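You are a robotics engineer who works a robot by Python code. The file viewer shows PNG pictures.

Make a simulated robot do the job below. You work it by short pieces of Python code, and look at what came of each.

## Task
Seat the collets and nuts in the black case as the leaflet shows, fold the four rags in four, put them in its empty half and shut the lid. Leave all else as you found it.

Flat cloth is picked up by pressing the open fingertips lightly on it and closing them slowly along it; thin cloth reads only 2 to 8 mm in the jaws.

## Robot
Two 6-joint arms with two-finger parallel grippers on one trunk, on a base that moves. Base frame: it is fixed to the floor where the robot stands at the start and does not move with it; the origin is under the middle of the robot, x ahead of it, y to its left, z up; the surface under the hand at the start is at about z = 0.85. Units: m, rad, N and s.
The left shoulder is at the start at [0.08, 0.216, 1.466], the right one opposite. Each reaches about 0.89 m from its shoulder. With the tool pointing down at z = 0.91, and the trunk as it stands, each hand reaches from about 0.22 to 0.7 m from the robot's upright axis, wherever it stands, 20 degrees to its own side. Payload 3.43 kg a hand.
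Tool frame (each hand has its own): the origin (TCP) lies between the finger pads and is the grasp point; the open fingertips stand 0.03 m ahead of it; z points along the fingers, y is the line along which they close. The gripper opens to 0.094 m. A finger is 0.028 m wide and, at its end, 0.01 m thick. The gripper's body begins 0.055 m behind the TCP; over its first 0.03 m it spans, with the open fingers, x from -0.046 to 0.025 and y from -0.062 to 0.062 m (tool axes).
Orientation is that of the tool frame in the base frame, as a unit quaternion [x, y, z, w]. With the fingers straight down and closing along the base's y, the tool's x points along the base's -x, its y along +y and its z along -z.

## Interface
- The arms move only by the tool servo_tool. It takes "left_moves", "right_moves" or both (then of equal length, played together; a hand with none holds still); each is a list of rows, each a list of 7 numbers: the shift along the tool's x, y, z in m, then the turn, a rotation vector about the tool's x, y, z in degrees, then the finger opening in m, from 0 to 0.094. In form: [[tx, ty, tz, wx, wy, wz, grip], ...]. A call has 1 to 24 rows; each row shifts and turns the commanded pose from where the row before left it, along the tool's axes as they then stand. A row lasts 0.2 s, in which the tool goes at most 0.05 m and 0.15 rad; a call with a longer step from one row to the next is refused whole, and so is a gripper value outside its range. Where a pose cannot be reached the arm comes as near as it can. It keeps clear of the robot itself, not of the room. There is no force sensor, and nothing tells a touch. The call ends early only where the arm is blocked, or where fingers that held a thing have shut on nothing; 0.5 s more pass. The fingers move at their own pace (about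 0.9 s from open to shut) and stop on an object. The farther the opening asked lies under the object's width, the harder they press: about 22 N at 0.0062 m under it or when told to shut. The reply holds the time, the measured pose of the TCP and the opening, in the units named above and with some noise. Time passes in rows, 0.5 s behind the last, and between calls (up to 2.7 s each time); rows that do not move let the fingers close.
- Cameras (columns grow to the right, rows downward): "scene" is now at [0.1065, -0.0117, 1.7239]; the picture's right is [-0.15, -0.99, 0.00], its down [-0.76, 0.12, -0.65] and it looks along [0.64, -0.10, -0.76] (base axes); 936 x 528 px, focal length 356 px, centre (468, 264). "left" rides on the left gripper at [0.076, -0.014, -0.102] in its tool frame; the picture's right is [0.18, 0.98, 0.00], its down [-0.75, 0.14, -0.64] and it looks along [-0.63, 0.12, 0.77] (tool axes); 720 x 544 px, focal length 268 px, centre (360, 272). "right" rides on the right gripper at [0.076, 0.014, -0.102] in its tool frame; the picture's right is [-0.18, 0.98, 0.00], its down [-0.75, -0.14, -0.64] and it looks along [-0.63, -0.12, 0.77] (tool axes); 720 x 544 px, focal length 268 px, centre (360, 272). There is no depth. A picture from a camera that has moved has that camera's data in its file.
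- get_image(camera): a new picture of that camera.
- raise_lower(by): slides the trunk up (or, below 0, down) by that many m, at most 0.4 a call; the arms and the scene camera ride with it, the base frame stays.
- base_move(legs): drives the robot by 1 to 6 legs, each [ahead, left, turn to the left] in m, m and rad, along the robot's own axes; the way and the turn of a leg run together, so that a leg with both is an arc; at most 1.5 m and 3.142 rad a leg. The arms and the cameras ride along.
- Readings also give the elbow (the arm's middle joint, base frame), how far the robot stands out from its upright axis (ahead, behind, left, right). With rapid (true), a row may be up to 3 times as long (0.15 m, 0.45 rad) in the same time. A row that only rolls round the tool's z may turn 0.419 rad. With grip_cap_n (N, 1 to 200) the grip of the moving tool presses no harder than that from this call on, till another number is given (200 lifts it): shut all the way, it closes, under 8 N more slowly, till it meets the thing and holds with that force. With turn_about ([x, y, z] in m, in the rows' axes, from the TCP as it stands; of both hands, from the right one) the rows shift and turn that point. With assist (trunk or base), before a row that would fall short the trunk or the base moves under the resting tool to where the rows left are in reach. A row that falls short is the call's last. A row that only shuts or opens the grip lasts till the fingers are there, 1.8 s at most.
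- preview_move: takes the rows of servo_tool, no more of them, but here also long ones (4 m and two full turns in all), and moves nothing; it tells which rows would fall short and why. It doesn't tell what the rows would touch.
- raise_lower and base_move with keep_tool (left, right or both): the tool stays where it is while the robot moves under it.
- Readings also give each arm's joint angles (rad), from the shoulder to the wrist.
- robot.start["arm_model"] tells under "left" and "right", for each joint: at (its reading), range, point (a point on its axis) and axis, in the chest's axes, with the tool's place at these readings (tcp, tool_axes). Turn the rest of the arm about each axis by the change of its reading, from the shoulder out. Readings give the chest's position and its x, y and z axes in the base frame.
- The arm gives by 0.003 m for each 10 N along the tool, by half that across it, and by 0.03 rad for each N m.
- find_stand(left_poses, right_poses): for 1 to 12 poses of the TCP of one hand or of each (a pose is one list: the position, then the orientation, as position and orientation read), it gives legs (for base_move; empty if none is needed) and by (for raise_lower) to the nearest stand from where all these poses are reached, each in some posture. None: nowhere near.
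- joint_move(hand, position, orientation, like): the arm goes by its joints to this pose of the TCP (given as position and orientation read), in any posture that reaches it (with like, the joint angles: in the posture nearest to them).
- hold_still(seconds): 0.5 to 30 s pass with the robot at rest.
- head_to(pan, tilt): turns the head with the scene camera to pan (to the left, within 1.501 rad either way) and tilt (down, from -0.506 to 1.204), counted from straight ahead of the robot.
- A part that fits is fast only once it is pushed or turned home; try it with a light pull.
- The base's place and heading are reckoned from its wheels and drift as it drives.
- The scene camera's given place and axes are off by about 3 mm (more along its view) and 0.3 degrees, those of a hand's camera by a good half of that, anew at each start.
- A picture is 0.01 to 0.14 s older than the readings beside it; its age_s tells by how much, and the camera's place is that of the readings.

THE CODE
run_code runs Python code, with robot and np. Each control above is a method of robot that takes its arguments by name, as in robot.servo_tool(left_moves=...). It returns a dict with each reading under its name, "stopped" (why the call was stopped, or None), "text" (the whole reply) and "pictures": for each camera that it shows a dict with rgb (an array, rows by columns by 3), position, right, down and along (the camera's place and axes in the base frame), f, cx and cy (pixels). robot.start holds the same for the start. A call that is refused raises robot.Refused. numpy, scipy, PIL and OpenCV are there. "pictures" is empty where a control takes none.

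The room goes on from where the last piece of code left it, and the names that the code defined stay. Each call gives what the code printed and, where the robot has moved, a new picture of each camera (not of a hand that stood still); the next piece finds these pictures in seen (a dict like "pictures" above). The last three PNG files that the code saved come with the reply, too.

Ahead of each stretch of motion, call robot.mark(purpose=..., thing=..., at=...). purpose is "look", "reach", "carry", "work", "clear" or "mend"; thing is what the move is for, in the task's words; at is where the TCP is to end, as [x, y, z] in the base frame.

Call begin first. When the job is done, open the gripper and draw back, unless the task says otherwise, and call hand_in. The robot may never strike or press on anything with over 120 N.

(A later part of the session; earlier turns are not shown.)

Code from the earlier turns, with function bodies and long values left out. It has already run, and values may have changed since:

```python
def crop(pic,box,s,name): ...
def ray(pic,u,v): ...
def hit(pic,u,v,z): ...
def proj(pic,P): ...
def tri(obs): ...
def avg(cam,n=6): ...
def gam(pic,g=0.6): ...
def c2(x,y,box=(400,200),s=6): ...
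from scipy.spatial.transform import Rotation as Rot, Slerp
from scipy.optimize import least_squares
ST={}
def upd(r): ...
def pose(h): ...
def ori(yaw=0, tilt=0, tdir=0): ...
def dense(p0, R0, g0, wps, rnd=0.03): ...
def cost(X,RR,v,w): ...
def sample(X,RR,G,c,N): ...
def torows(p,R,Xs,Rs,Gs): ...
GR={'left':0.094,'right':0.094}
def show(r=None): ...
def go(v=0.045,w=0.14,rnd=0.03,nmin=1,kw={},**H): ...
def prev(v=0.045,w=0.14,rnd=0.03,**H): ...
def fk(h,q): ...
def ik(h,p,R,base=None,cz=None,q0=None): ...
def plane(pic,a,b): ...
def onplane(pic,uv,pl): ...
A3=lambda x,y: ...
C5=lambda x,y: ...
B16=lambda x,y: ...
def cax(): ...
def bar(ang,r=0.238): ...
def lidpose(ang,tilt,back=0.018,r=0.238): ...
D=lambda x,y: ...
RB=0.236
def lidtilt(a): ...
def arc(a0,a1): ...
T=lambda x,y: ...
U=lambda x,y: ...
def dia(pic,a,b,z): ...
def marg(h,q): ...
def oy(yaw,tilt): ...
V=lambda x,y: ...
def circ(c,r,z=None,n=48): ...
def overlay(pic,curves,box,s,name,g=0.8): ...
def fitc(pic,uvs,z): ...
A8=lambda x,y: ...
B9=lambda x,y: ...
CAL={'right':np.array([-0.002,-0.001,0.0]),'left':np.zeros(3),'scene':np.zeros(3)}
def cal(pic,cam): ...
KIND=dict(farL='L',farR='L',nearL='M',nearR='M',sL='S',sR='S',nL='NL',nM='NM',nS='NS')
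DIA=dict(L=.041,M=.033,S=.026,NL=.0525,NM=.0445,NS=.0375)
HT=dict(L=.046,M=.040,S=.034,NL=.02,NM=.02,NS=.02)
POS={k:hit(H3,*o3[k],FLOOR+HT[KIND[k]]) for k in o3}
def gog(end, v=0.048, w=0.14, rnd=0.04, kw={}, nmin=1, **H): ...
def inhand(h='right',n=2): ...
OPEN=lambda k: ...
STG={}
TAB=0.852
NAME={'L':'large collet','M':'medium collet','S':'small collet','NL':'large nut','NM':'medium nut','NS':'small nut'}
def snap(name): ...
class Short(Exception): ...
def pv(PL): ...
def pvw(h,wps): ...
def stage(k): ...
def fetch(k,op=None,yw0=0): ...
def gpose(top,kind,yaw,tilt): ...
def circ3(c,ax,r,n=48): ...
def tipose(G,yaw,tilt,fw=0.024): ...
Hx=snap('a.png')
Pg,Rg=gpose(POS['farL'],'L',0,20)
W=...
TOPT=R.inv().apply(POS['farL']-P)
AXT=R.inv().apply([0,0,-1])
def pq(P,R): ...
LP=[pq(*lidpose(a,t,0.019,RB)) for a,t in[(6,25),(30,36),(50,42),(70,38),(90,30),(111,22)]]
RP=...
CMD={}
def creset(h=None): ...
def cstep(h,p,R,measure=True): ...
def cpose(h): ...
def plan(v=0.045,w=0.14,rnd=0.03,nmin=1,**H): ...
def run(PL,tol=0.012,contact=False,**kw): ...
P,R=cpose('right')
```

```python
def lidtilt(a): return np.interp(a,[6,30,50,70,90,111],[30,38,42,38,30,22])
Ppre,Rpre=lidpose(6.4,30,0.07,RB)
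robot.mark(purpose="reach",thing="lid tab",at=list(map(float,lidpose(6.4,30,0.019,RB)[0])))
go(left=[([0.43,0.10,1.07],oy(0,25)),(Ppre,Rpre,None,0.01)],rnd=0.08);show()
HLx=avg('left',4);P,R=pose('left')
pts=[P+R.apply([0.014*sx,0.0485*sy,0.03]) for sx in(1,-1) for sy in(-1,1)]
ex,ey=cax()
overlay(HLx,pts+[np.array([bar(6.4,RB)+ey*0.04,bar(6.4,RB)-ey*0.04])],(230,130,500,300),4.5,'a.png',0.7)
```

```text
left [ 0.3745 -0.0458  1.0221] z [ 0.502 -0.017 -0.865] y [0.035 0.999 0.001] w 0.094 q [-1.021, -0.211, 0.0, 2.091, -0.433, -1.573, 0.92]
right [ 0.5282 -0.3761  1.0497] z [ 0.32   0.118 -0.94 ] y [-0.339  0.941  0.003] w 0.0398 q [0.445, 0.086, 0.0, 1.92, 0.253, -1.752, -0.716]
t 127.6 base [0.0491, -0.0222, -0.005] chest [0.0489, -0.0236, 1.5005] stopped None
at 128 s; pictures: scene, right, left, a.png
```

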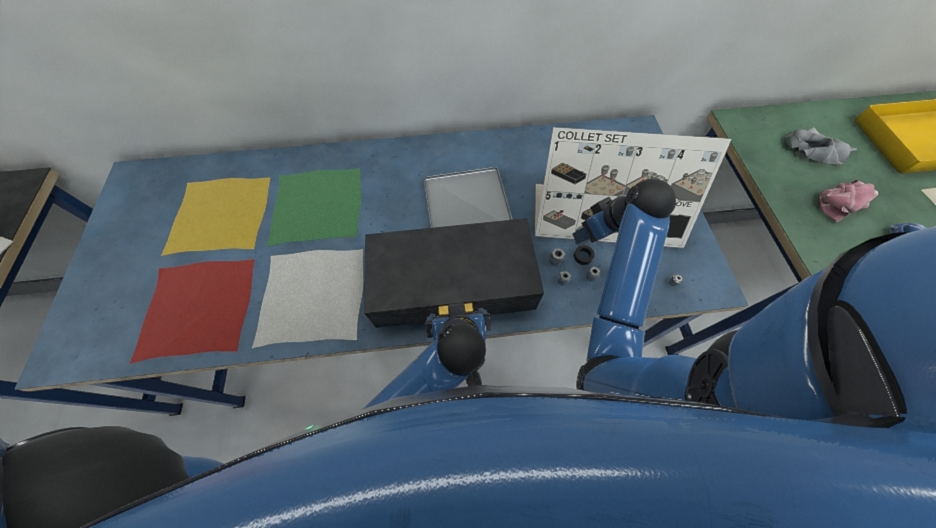

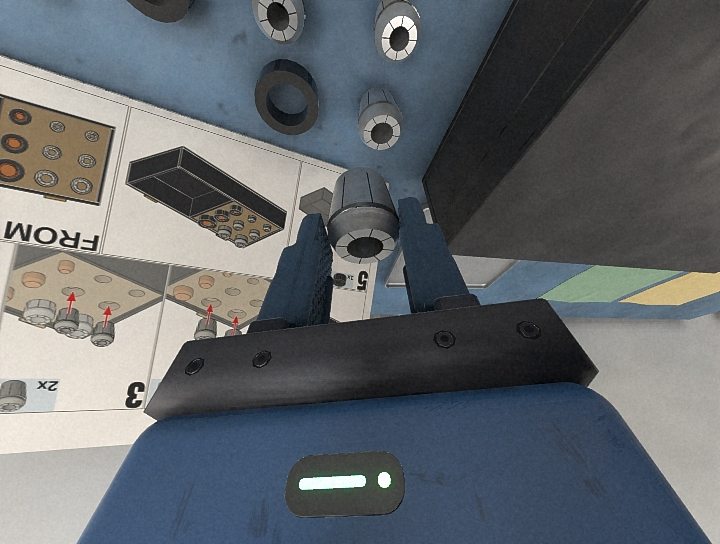

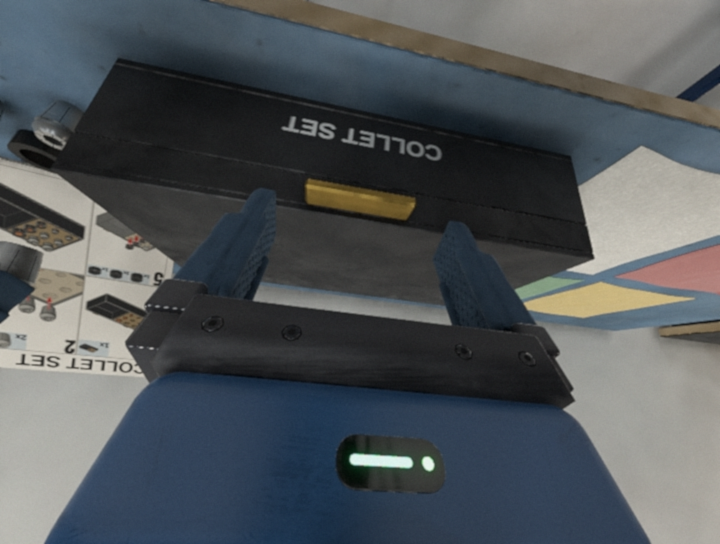

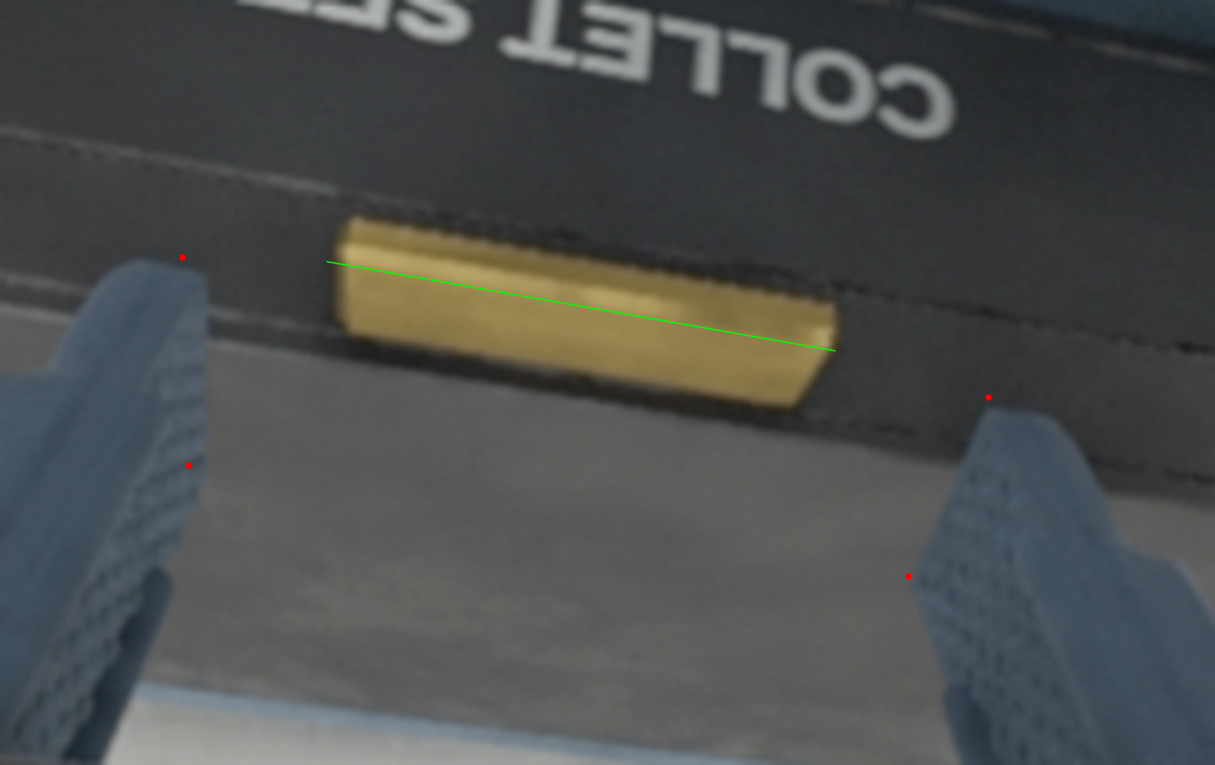

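```python
CAL['left']=np.array([-0.0013,-0.001,-0.002])
Pg,Rg=lidpose(5.6,30,0.019,RB)
gog({'left':0.0},left=[(Pg,Rg,None,0.006)],kw=dict(grip_cap_n=12));print(ST['left_gripper_width'])
assert abs(ST['left_gripper_width']-0.08)<0.004
Wa=arc(5.6,109.5)
robot.mark(purpose="work",thing="lid (opened again)",at=list(map(float,Wa[-1][0])))
Wa[-1]=(*Wa[-1],None,0.005)
go(left=Wa,v=0.024,rnd=0);show()
```

```text
0.0799
left [ 0.7187 -0.0561  1.1746] z [ 0.38  -0.015 -0.925] y [ 0.037  0.999 -0.001] w 0.08 q [-0.443, 0.719, 0.0, 1.328, -0.154, -1.682, 0.365]
right [ 0.5288 -0.3764  1.0491] z [ 0.319  0.12  -0.94 ] y [-0.339  0.941  0.005] w 0.0398 q [0.445, 0.086, 0.0, 1.92, 0.253, -1.752, -0.716]
t 134.0 base [0.049, -0.0222, -0.005] chest [0.0498, -0.0242, 1.5004] stopped None
at 134 s; pictures: scene, left
```

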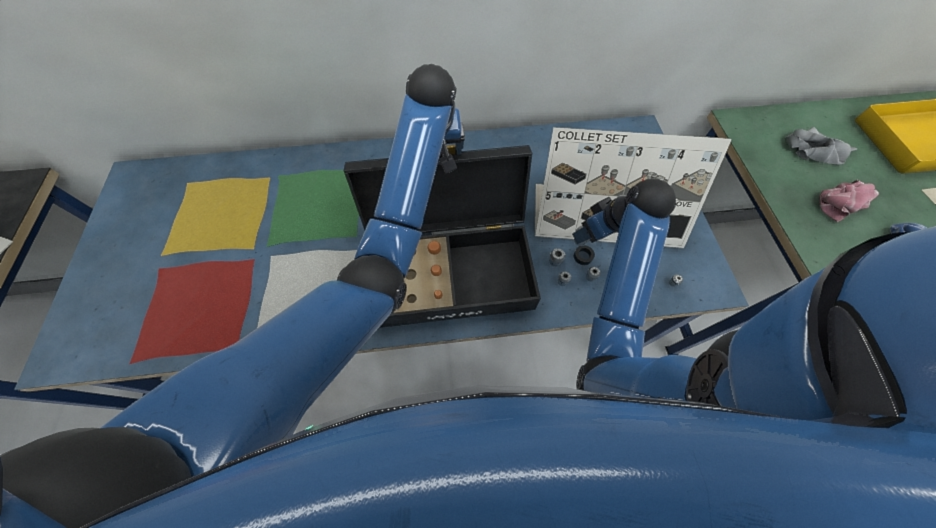

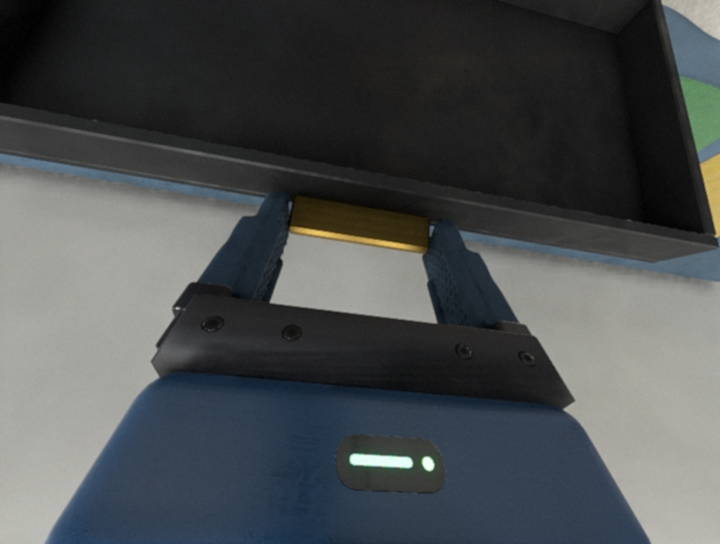

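```python
robot.mark(purpose="clear",thing="lid tab",at=[0.49,0.38,1.09])
upd(robot.servo_tool(left_moves=[[0,0,0,0,0,0,0.094]]));GR['left']=0.094
P,R=cpose('left')
go(left=[(P+[-0.02,0,0.05],None),([0.60,0.10,1.2],oy(0,30)),([0.49,0.38,1.09],oy(0,20))],rnd=0.07)
Rr=oy(0,20);Ph=np.array([0.612,0.114,0.927+0.046+0.035])-Rr.apply(TOPT)
robot.mark(purpose="carry",thing="large collet",at=list(map(float,Ph-[0,0,0.05])))
go(right=[([0.56,-0.1,1.05],oy(8,20)),(Ph,Rr,None,0.01)],rnd=0.08);show()
HB1=cal(avg('right',4),'right');S7=avg('scene',6)
crop(gam(HB1,0.8),(130,0,530,300),3.2,'a.png')
```

```text
left [0.489  0.3804 1.0906] z [ 0.343  0.    -0.939] y [0. 1. 0.] w 0.094 q [0.579, 0.059, 0.0, 2.089, 0.195, -1.847, -0.494]
right [0.6006 0.1132 1.0238] z [ 0.343  0.003 -0.939] y [-0.006  1.     0.001] w 0.0398 q [-0.721, 0.529, 0.0, 1.192, -0.227, -1.454, 0.707]
t 141.5 base [0.0491, -0.0222, -0.005] chest [0.0491, -0.0227, 1.5005] stopped None
at 141 s; pictures: scene, right, left, a.png
```

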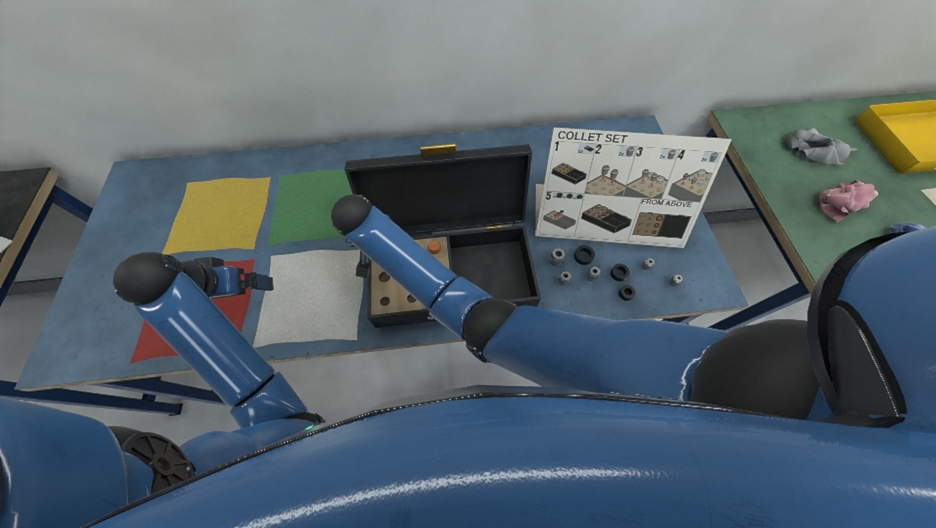

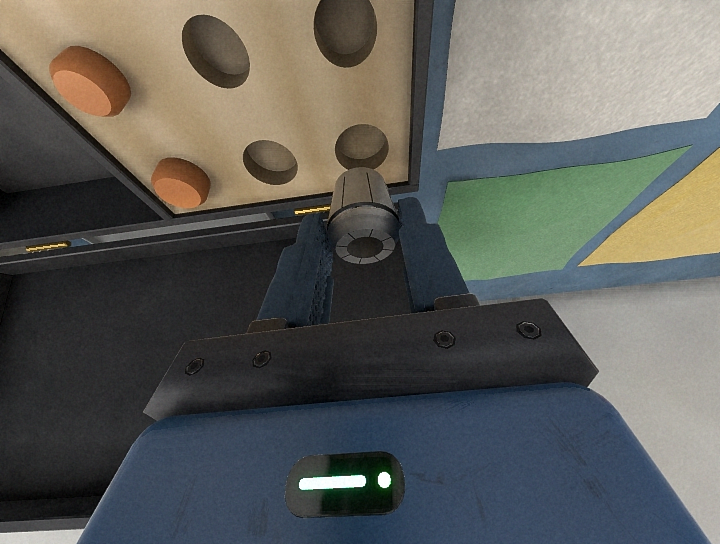

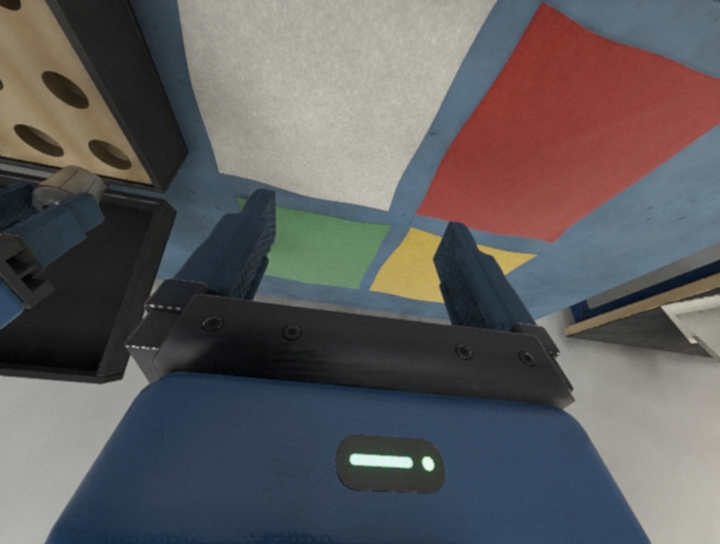

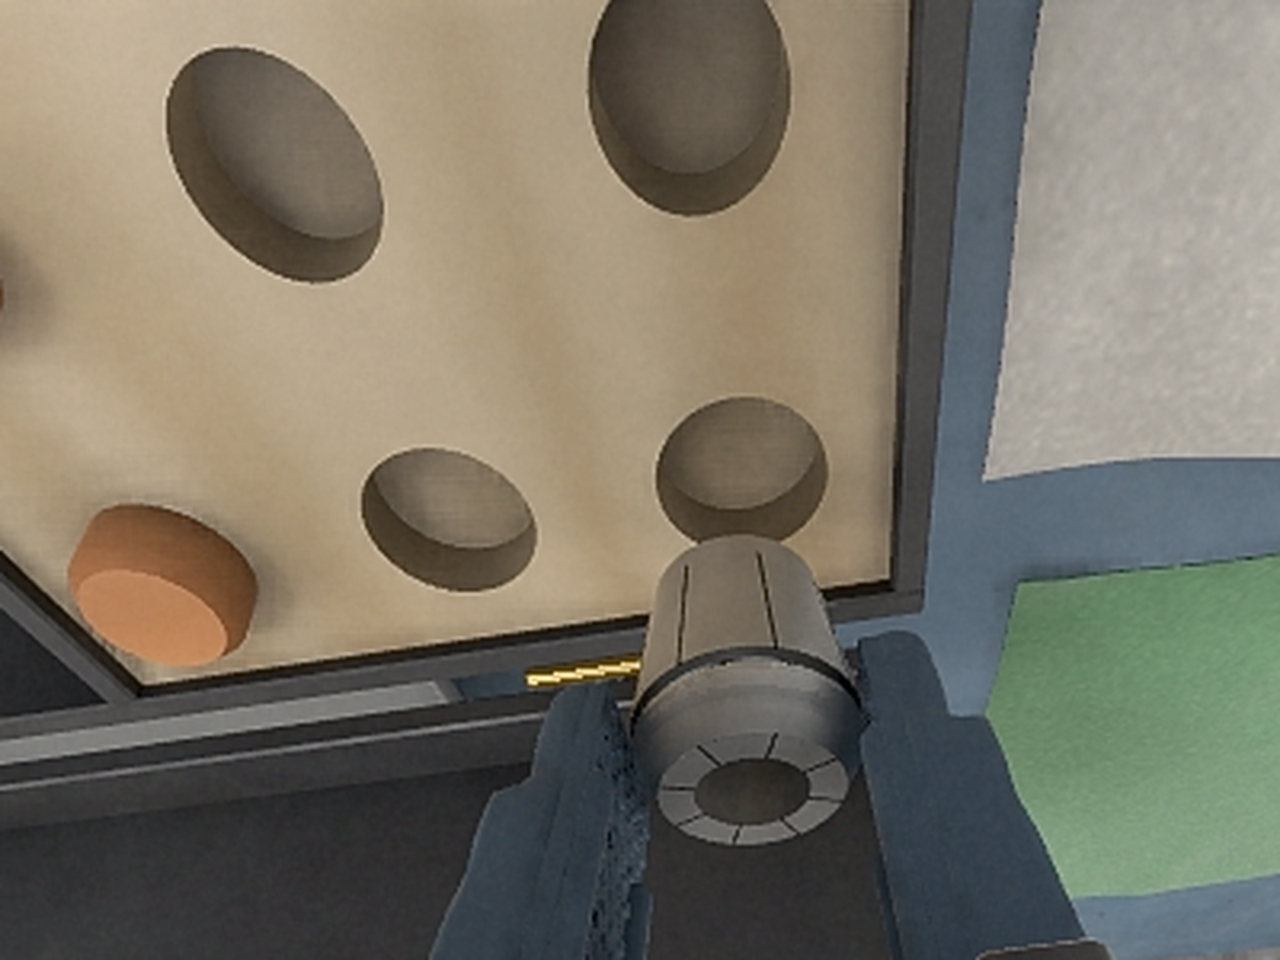

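```python
from scipy.ndimage import map_coordinates, gaussian_filter
def edgepts(pic,c,r,sign=1,span=0.004,angs=None,chan=None):
    g=gaussian_filter(pic['rgb'].astype(float).mean(2) if chan is None else pic['rgb'].astype(float)@np.array(chan),0.6)
    out=[];rs=np.linspace(r-span,r+span,61)
    for a in(np.linspace(0,2*np.pi,48,endpoint=False) if angs is None else np.radians(angs)):
        X=np.array(c)+np.outer(rs,[np.cos(a),np.sin(a),0]);uv=proj(pic,X)
        if uv.min()<1 or uv[:,0].max()>g.shape[1]-2 or uv[:,1].max()>g.shape[0]-2: continue
        v=map_coordinates(g,[uv[:,1]-0.5,uv[:,0]-0.5],order=1);d=sign*np.gradient(gaussian_filter(v,2));i=d.argmax()
        if 2<i<58: out.append(uv[i])
    return np.array(out)
def rfit(pic,uvs,z):
    uvs=np.array(uvs);X=np.array([hit(pic,*u,z)[:2] for u in uvs]);m=X.mean(0)
    s=least_squares(lambda p:np.linalg.norm(X-p[:2],axis=1)-p[2],[*m,np.linalg.norm(X-m,axis=1).mean()],loss='cauchy',f_scale=0.0003)
    return np.array([s.x[0],s.x[1],z]),s.x[2],np.median(np.abs(s.fun))
def holefit(pic,c,r,**k):
    for sp in(0.006,0.003):
        e=edgepts(pic,c,r,span=sp,**k);c,r,res=rfit(pic,e,c[2])
    return c,r,res,e
HLb=cal(avg('left',6),'left')
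Z=0.925;E={}
for n,uvr,uvl,r0 in[('L0',(362,148),(110,154),.018),('L1',(270,162),(39,140),.018),('M0',(345,32),(65,90),.015),('M1',(216,51),None,.015)]:
    c,r_,res,e=holefit(HB1,hit(HB1,*uvr,Z),r0);E[n]=e;print(n,c,round(2*r_,4),round(res,5))
    if uvl:
        c2_,r2,res,e2=holefit(HLb,hit(HLb,*uvl,Z),r0);print('   left',c2_,round(2*r2,4),tri([(HB1,proj(HB1,c)),(HLb,proj(HLb,c2_))]))
F=lambda x,y:c2(x,y,(130,0),3.2)
c,r_,_=rfit(HB1,E['L1'],Z)
for z in(.905,.908,.911,.914): print(z,np.linalg.norm(hit(HB1,*F(462,548),z)[:2]-c[:2])-r_)
P,R=pose('right');top=P+R.apply(TOPT);a_=R.apply(AXT)
overlay(HB1,[circ3(top,a_,0.0155),circ3(top+a_*0.009,a_,0.0205),circ3(top+a_*0.046,a_,0.0155)],(300,130,440,280),7,'a.png')
```

```text
L0 [0.612  0.1166 0.925 ] 0.0375 9e-05
   left [0.6121 0.1181 0.925 ] 0.0364 (array([0.6133, 0.1166, 0.9235]), [array([0.1, 0.3]), array([-0.1, -0.2])])
L1 [0.6093 0.0508 0.925 ] 0.0375 7e-05
   left [0.6098 0.0523 0.925 ] 0.0367 (array([0.6111, 0.05  , 0.9231]), [array([0.3, 0.5]), array([-0.3, -0.4])])
M0 [0.5462 0.1193 0.925 ] 0.0308 7e-05
   left [0.5466 0.1203 0.925 ] 0.0301 (array([0.5468, 0.1194, 0.9242]), [array([0.4, 0.8]), array([-0.4, -0.5])])
M1 [0.5434 0.0534 0.925 ] 0.0308 4e-05
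0.905 0.003719037838842757
0.908 0.0011893754574817741
0.911 -0.0013331232996721468
0.914 -0.003844819299629515
at 141 s; pictures: a.png
```

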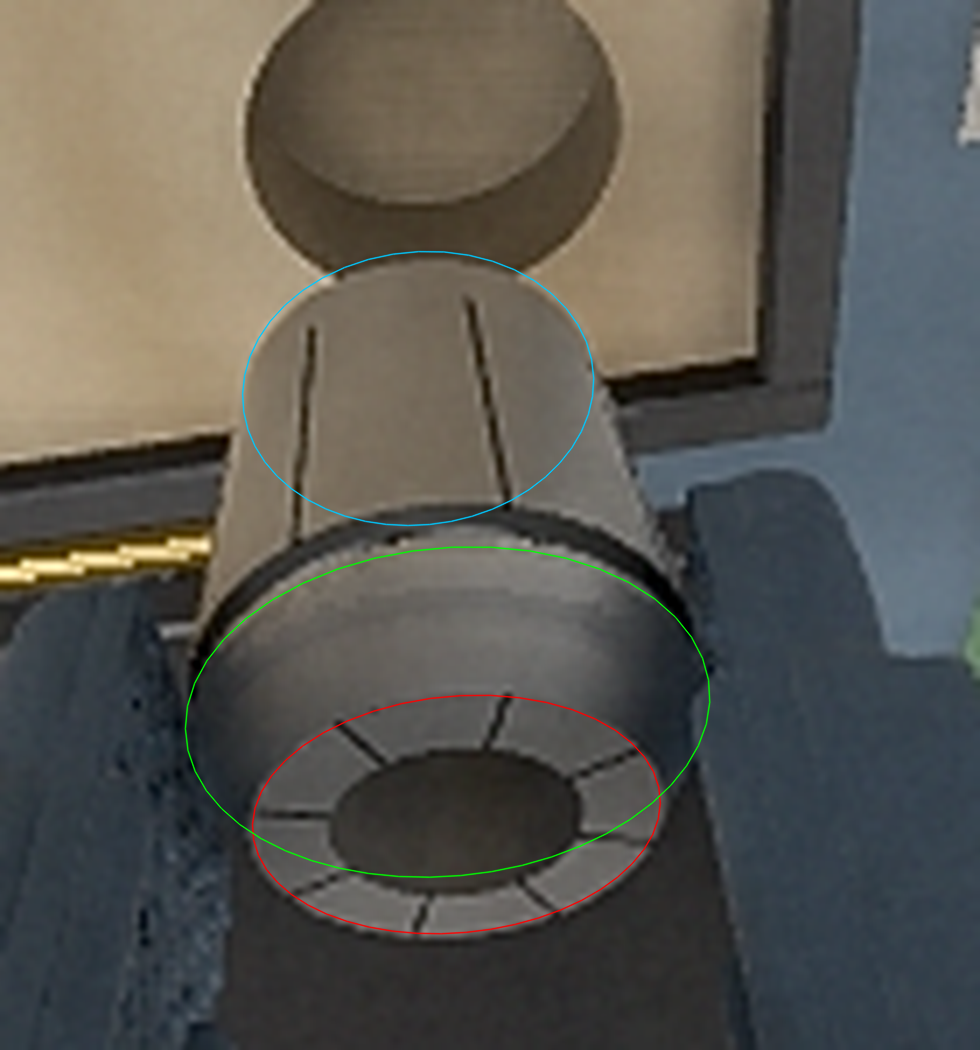

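```python
ZB=0.9245
cs={n:rfit(HB1,E[n],ZB)[0] for n in E}
BEX=(cs['L0']+cs['L1']-cs['M0']-cs['M1']);BEY=(cs['L0']+cs['M0']-cs['L1']-cs['M1']);by_=0.5*(np.arctan2(BEX[1],BEX[0])+np.arctan2(-BEY[0],BEY[1]));print(np.degrees(by_),np.linalg.norm(BEX)/2,np.linalg.norm(BEY)/2)
BEX=np.array([np.cos(by_),np.sin(by_),0]);BEY=np.array([-np.sin(by_),np.cos(by_),0])
B0=np.mean(list(cs.values()),0)+0.033*(BEX+BEY)
def hole(row,col): return B0-0.066*row*BEX-0.066*col*BEY
print(hole(0,0),hole(2,2))
tgt=hole(0,0)+[0,0,-0.0158+0.046];Pp=tgt-Rr.apply(TOPT)
robot.mark(purpose="work",thing="large collet",at=list(map(float,Pp)))
go(right=[(Pp+[0,0,0.025],Rr),(Pp+[0,0,-0.003],Rr,None,0.003)],v=0.012,rnd=0.01,kw=dict(contact=True));show();print(pose('right')[0]-Pp)
Hx=cal(avg('right',3),'right');P,R=pose('right');top=P+R.apply(TOPT);a_=R.apply(AXT)
overlay(Hx,[circ3(top,a_,0.0155),circ(tgt,0.0155),circ(hole(0,0),0.0187),circ(hole(0,1),0.0187),circ(hole(1,0),0.0154),circ(hole(1,1),0.0154)],(130,30,470,290),3.6,'a.png')
```

```text
-2.326707712975294 0.06612738962872304 0.06616088977651116
[0.6123 0.1165 0.9245] [ 0.4751 -0.01    0.9245]
left [0.4876 0.38   1.0913] z [ 0.344  0.    -0.939] y [0. 1. 0.] w 0.094 q [0.579, 0.059, 0.0, 2.089, 0.195, -1.847, -0.494]
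right [0.6026 0.117  0.97  ] z [ 0.345  0.002 -0.939] y [0.002 1.    0.002] w 0.0398 q [-0.724, 0.559, 0.0, 0.967, -0.241, -1.265, 0.766]
t 143.2 base [0.049, -0.0222, -0.005] chest [0.0472, -0.0233, 1.5006] stopped None
[-0.0009  0.0003  0.0013]
at 143 s; pictures: scene, right, a.png
```

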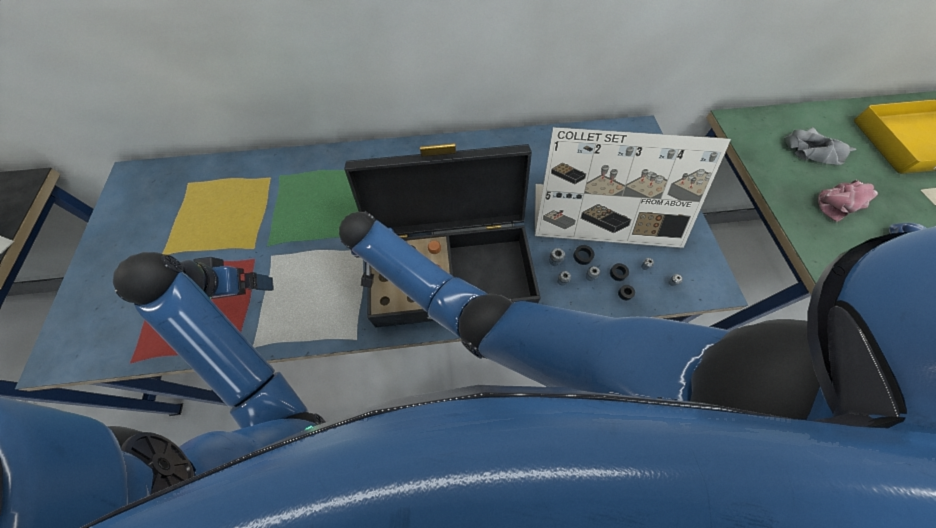

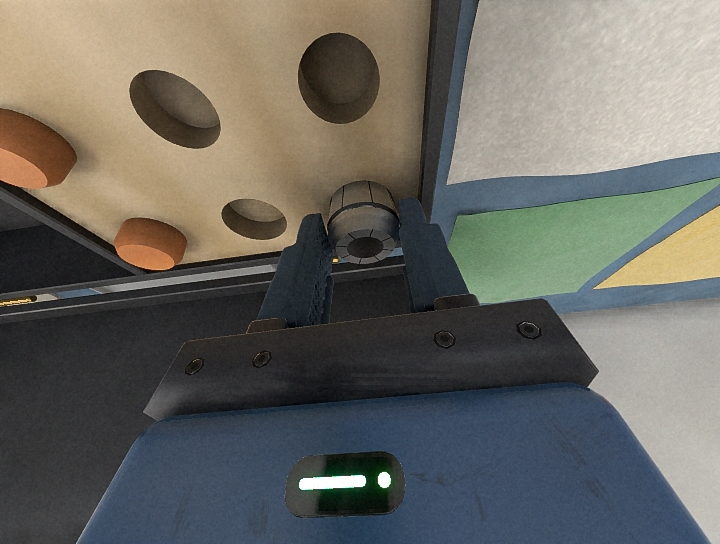

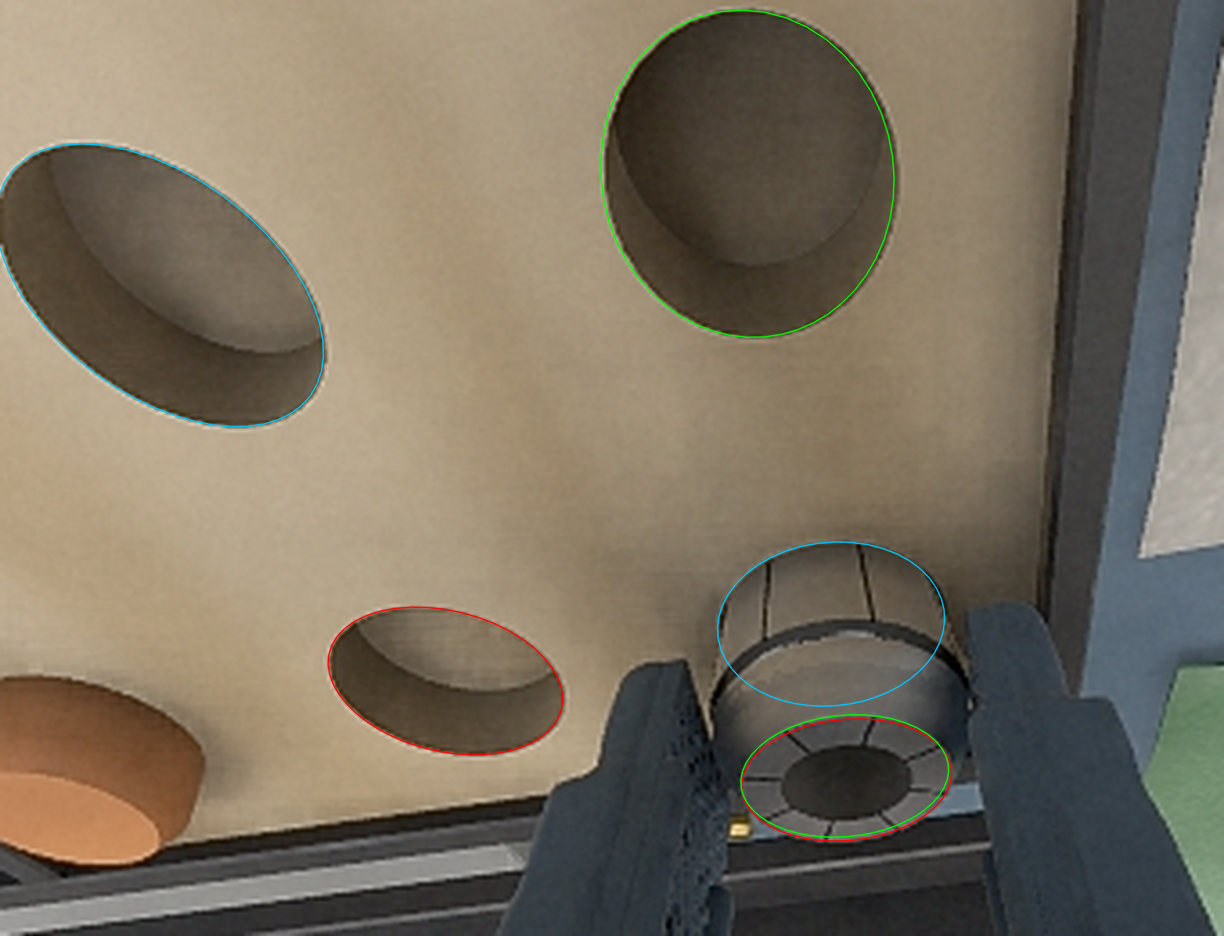

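```python
zrest=pose('right')[0][2]
go(right=[(Pp+[0,0,0.0013+0.0032],Rr,None,0.004)],kw=dict(contact=True));print(pose('right')[0]-Pp, ST['chest position'])
Hy=cal(avg('right',3),'right');P,R=pose('right');top=P+R.apply(TOPT);a_=R.apply(AXT)
overlay(Hy,[circ3(top,a_,0.0155),circ(tgt,0.0155),circ(hole(0,0),0.0187),circ(hole(0,1),0.0187)],(210,150,430,290),5,'a.png')
```

```text
[0.0006 0.0003 0.0052] [0.049, -0.0231, 1.5005]
at 144 s; pictures: scene, right, a.png
```

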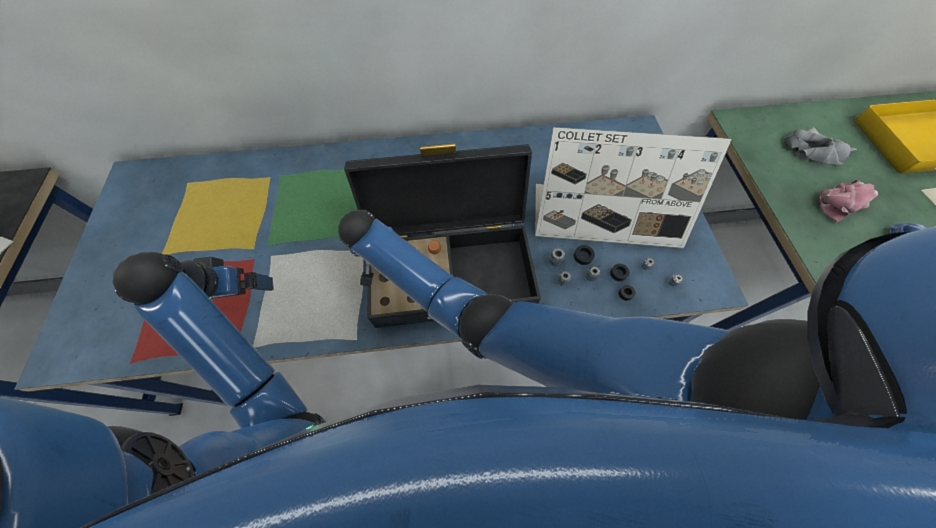

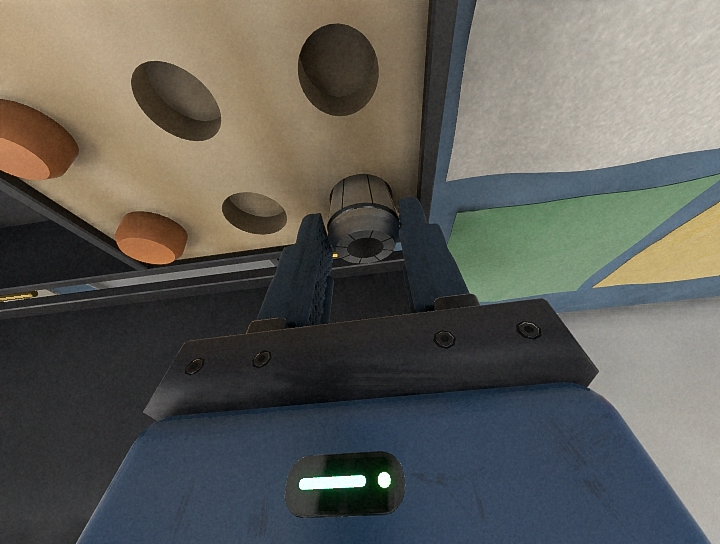

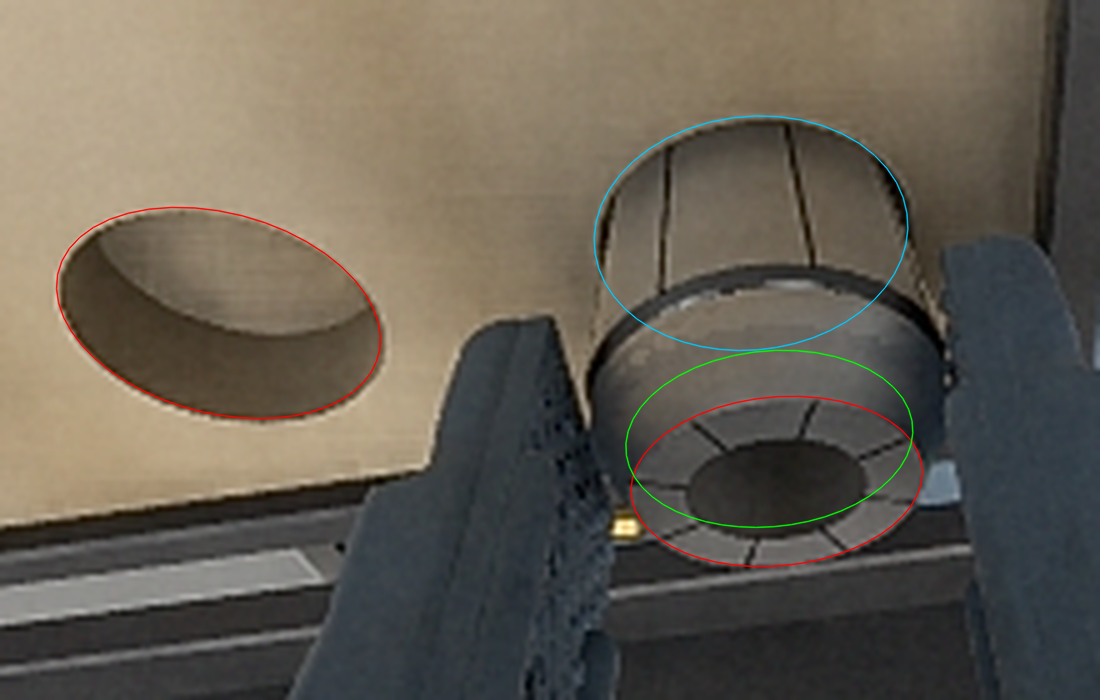

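```python
go(right=[(Pp+[0,0,-0.008],Rr,None,0.003)],kw=dict(contact=True,grip_cap_n=30));print(pose('right')[0]-Pp, ST['chest position'],ST['right_gripper_width'])
Hy=cal(avg('right',3),'right');P,R=pose('right');top=P+R.apply(TOPT);a_=R.apply(AXT)
c,r_,_,_=holefit(Hy,hole(0,1),0.0187);print('hole',c-hole(0,1))
overlay(Hy,[circ3(top,a_,0.0155),circ(tgt,0.0155),circ(hole(0,0),0.0187),circ(hole(0,1),0.0187)],(210,150,430,290),5,'a.png')
overlay(Hx,[circ(tgt,0.0155),circ(tgt,0.0155),circ(hole(0,0),0.0187),circ(hole(0,1),0.0187)],(210,150,430,290),5,'b.png')
```

```text
[-0.001   0.0006  0.001 ] [0.0454, -0.0241, 1.5008] 0.0398
hole [0.0006 0.0002 0.    ]
at 145 s; pictures: scene, right, a.png, b.png
```

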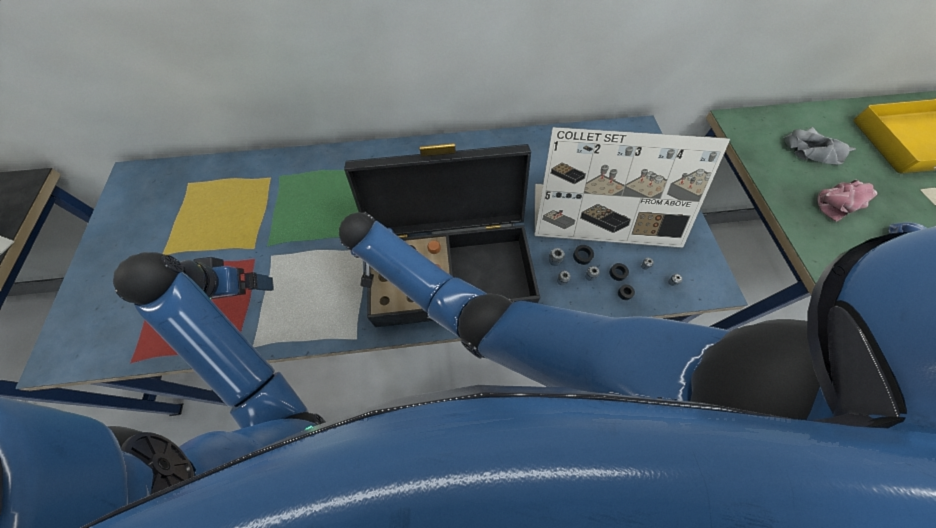

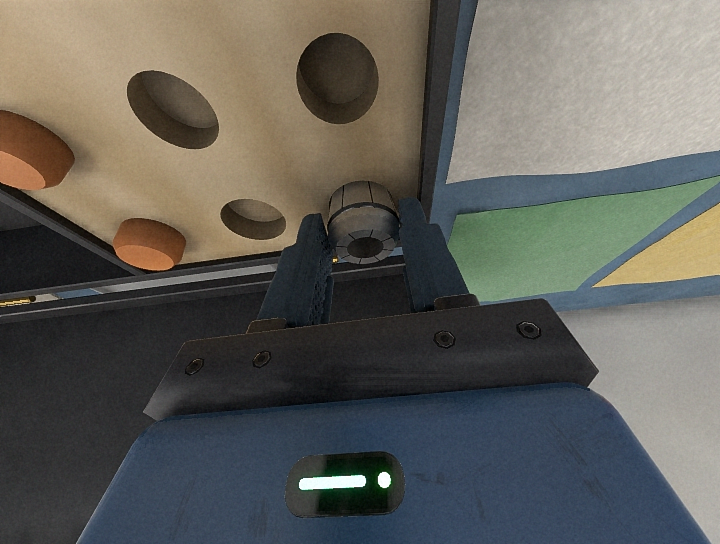

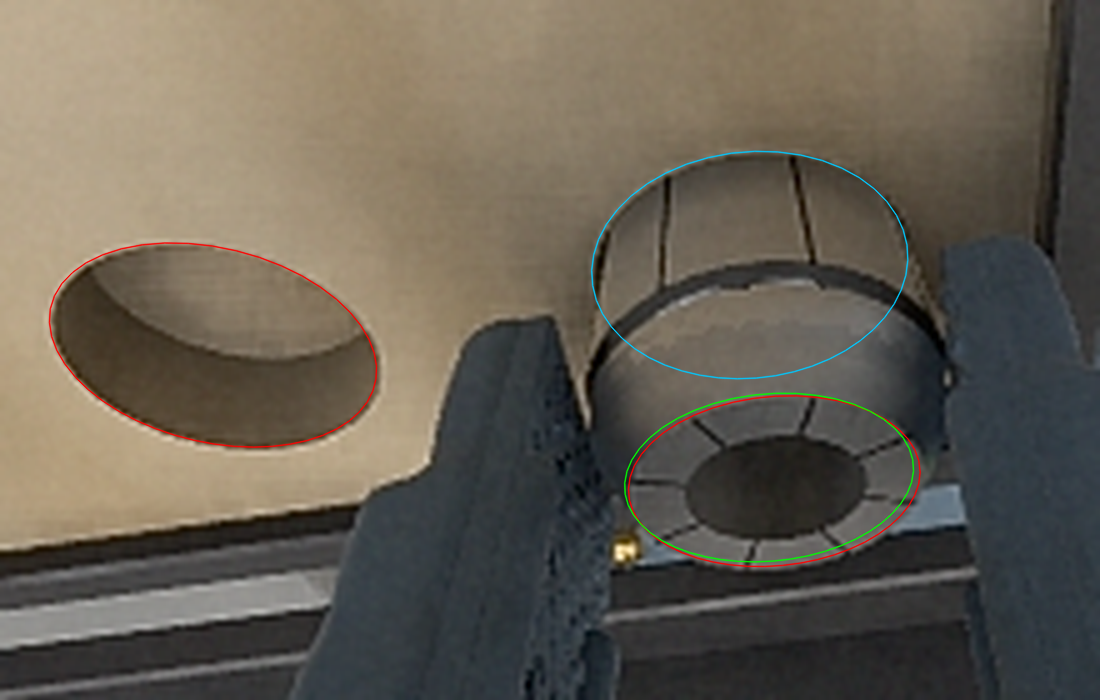

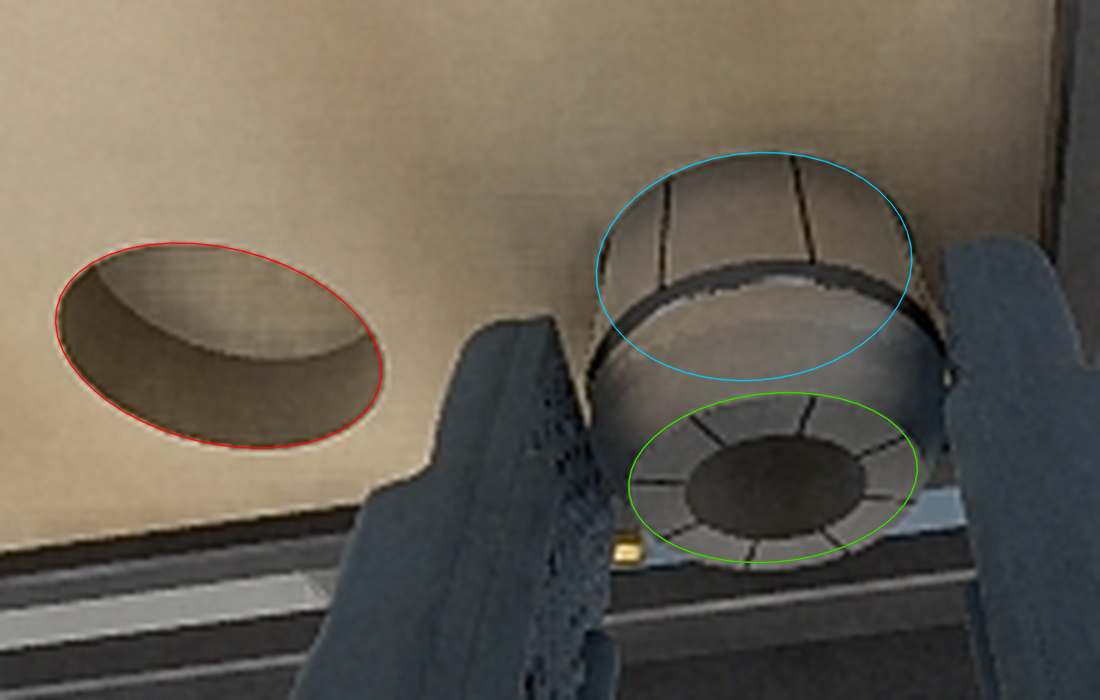

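```python
for z in(.909,.911,.913): print('M depth',z,np.linalg.norm(hit(Hx,*c2(755,265,(130,30),3.6),z)[:2]-hole(1,0)[:2])-0.0154)
robot.mark(purpose="clear",thing="large collet",at=list(map(float,Pp+[0,0,0.04])))
gog({'right':0.051},right=[(Pp+[0,0,0.0005],Rr,None,0.005)],kw=dict(contact=True,grip_cap_n=20))
GRP=dict(L=(0.010,0.021,10),M=(0.009,0.021,8),S=(0.008,0.023,6),NL=(0.006,0.026,5),NM=(0.006,0.026,5),NS=(0.006,0.026,5))
BORE=dict(L=.009,M=.0065,S=.004,NL=.0178,NM=.014,NS=.0105)
def gp2(top,kind,yaw=0):
    dz,fw,t=GRP[kind];R=oy(yaw,t);return np.array(top)-[0,0,dz]-R.apply([0,0,fw]),R
def take(k,yaw=0):
    global TOPT,AXT
    kind=KIND[k];P,R=cpose('right');Pg,Rg=gp2(STG[k],kind,yaw);op=DIA[kind]+0.02
    W=[(P+[0,0,0.05],None),([0.5*(P[0]+Pg[0])-0.01,-0.2,1.015],oy(yaw*0.5,12),op),(Pg+[0,0,0.085],Rg),(Pg,Rg,None,0.006)]
    robot.mark(purpose="reach",thing=NAME[kind],at=list(map(float,Pg)))
    gog({'right':0.0},right=W,rnd=0.05);P,R=cpose('right')
    print(k,'gripped; err',pose('right')[0]-Pg,'w',ST['right_gripper_width'],'t',ST['time'])
    assert abs(ST['right_gripper_width']-DIA[kind])<0.003
    pic=cal(avg('right',3),'right');Pm,Rm=pose('right')
    c0=Pm+Rm.apply(Rg.inv().apply(STG[k]-Pg));c0[2]=STG[k][2]
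    if kind[0]=='N':
        best=[]
        e=edgepts(pic,c0,BORE[kind],sign=1,span=0.004,angs=np.arange(-70,71,7));
        X=np.array([hit(pic,*u,c0[2])[:2] for u in e]);s=least_squares(lambda p:np.linalg.norm(X-p,axis=1)-BORE[kind],c0[:2],loss='cauchy',f_scale=0.0003);c=np.array([*s.x,c0[2]]);r_=BORE[kind];res=np.median(np.abs(s.fun))
    else:
        e=edgepts(pic,c0,BORE[kind],span=0.0035);c,r_,res=rfit(pic,e,c0[2])
    TOPT=Rm.inv().apply(c-Pm);AXT=R.inv().apply([0,0,-1]);print('  top in tool',TOPT,'bore',round(r_,4),round(res,5),'shift',c-STG[k]);TOPT[1]=0
    overlay(pic,[circ(c,r_),circ(c,DIA[kind]/2,c[2]-(0 if kind[0]=='N' else 0.008))],(290,170,440,300),5,'take.png')
    return pic
Ht=take('farR')
overlay(Ht,[circ(STG[k],BORE[KIND[k]]) for k in STG],(0,0,720,330),1.8,'a.png')
```

```text
M depth 0.909 -0.0001133413625731064
M depth 0.911 -0.0011610413844137784
M depth 0.913 -0.0022087114772842108
farR gripped; err [-0.0015 -0.0001  0.0014] w 0.0403 t 151.1
  top in tool [-0.0034  0.0001  0.0129] bore 0.0098 6e-05 shift [0.0005 0.0001 0.    ]
at 151 s; pictures: scene, right, take.png, a.png
```

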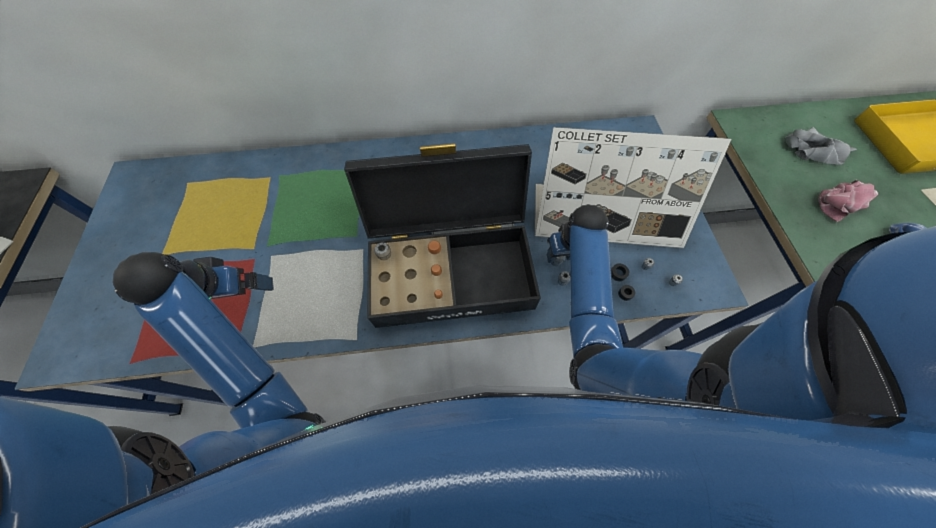

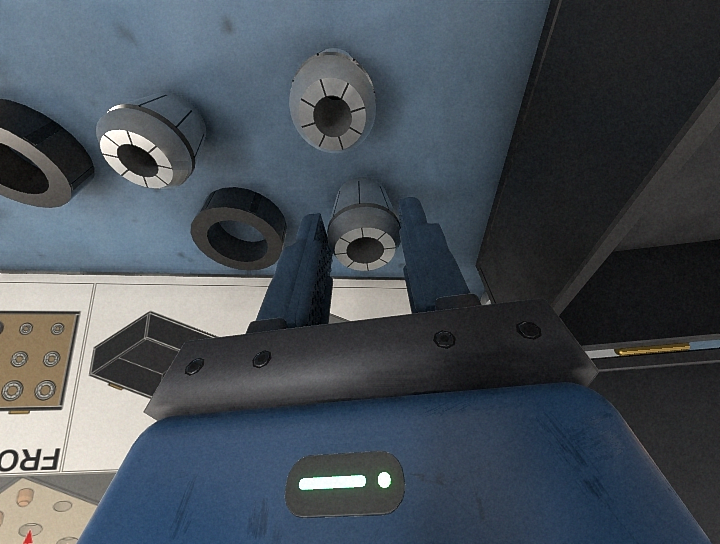

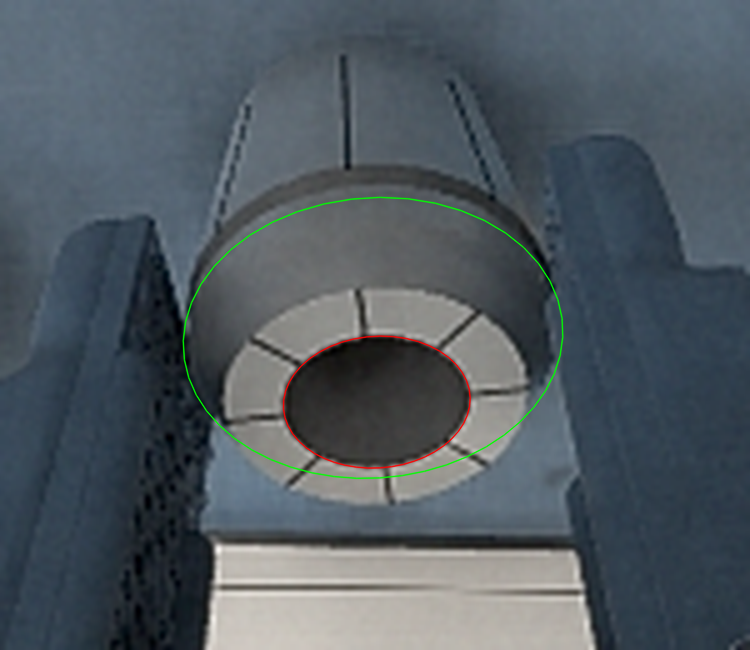

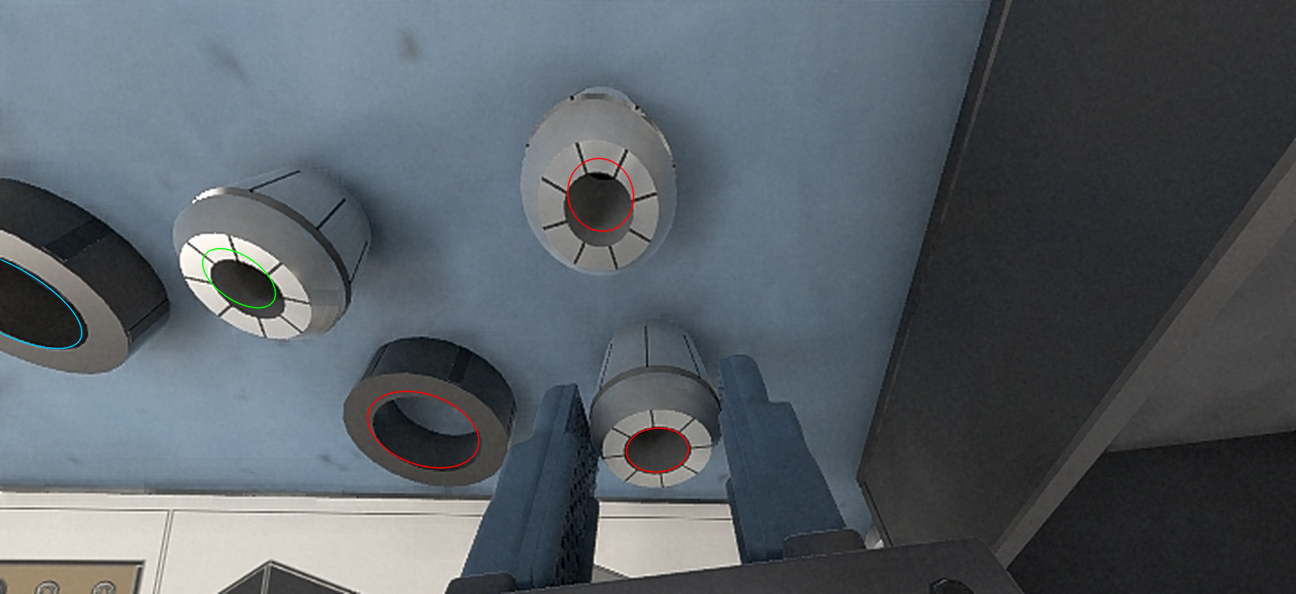

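```python
for k,uv in(('nearL',(332.7,116.3)),('nearR',(137.3,160.6))): STG[k]=hit(Ht,*uv,STG[k][2]);print(k,STG[k])
BORE['L']=0.0098;GRP['S']=(0.007,0.0235,5)
def seat(k,row,col):
    kind=KIND[k];P,R=cpose('right');Rr=oy(0,GRP[kind][2]);nut=kind[0]=='N'
    tgt=hole(row,col).copy();tgt[2]=(0.925 if nut else 0.910)+HT[kind];Pp=tgt-Rr.apply(TOPT)
    up=0.028 if nut else 0.023
    zc=0.972+HT[kind]+0.012
    W=[(P+[0,0,0.06],None),([P[0]+0.25*(Pp[0]-P[0]),min(-0.31,P[1]+0.06),zc],oy(0,12)),([Pp[0],Pp[1]-0.005,zc],Rr),(Pp+[0,0,up],Rr,None,0.007)]
    robot.mark(purpose="carry",thing=NAME[kind],at=list(map(float,Pp)))
    go(right=W,rnd=0.05);print(k,'hover err',pose('right')[0]-Pp-[0,0,up])
    go(right=[(Pp+[0,0,-0.002],Rr,None,0.003)],v=0.008,kw=dict(contact=True));e=pose('right')[0]-Pp;print('  seated err',e,'w',ST['right_gripper_width'])
    pic=cal(avg('right',2),'right');c=proj(pic,tgt)
    overlay(pic,[circ(tgt,BORE[kind])]+[circ(hole(i,j),[.0187,.0154,.012][i]) for i in range(3) for j in range(2)],(200,90,500,300),3.4,f'seat_{k}.png')
    assert abs(e[2])<0.0035
    upd(robot.servo_tool(right_moves=[[0,0,0,0,0,0,DIA[kind]+0.009]]));GR['right']=DIA[kind]+0.009
seat('farR',0,1)
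Ht=take('nearL')
```

```text
nearL [ 0.4923 -0.3459  0.89  ]
nearR [ 0.4922 -0.4252  0.892 ]
farR hover err [ 0.0013  0.0003 -0.0004]
  seated err [ 0.0005  0.0004 -0.    ] w 0.0403
nearL gripped; err [-0.0002  0.0008 -0.001 ] w 0.0322 t 160.4
  top in tool [-0.003  -0.0002  0.0113] bore 0.0069 5e-05 shift [0.0014 0.0006 0.    ]
at 160 s; pictures: scene, right, seat_farR.png, take.png
```

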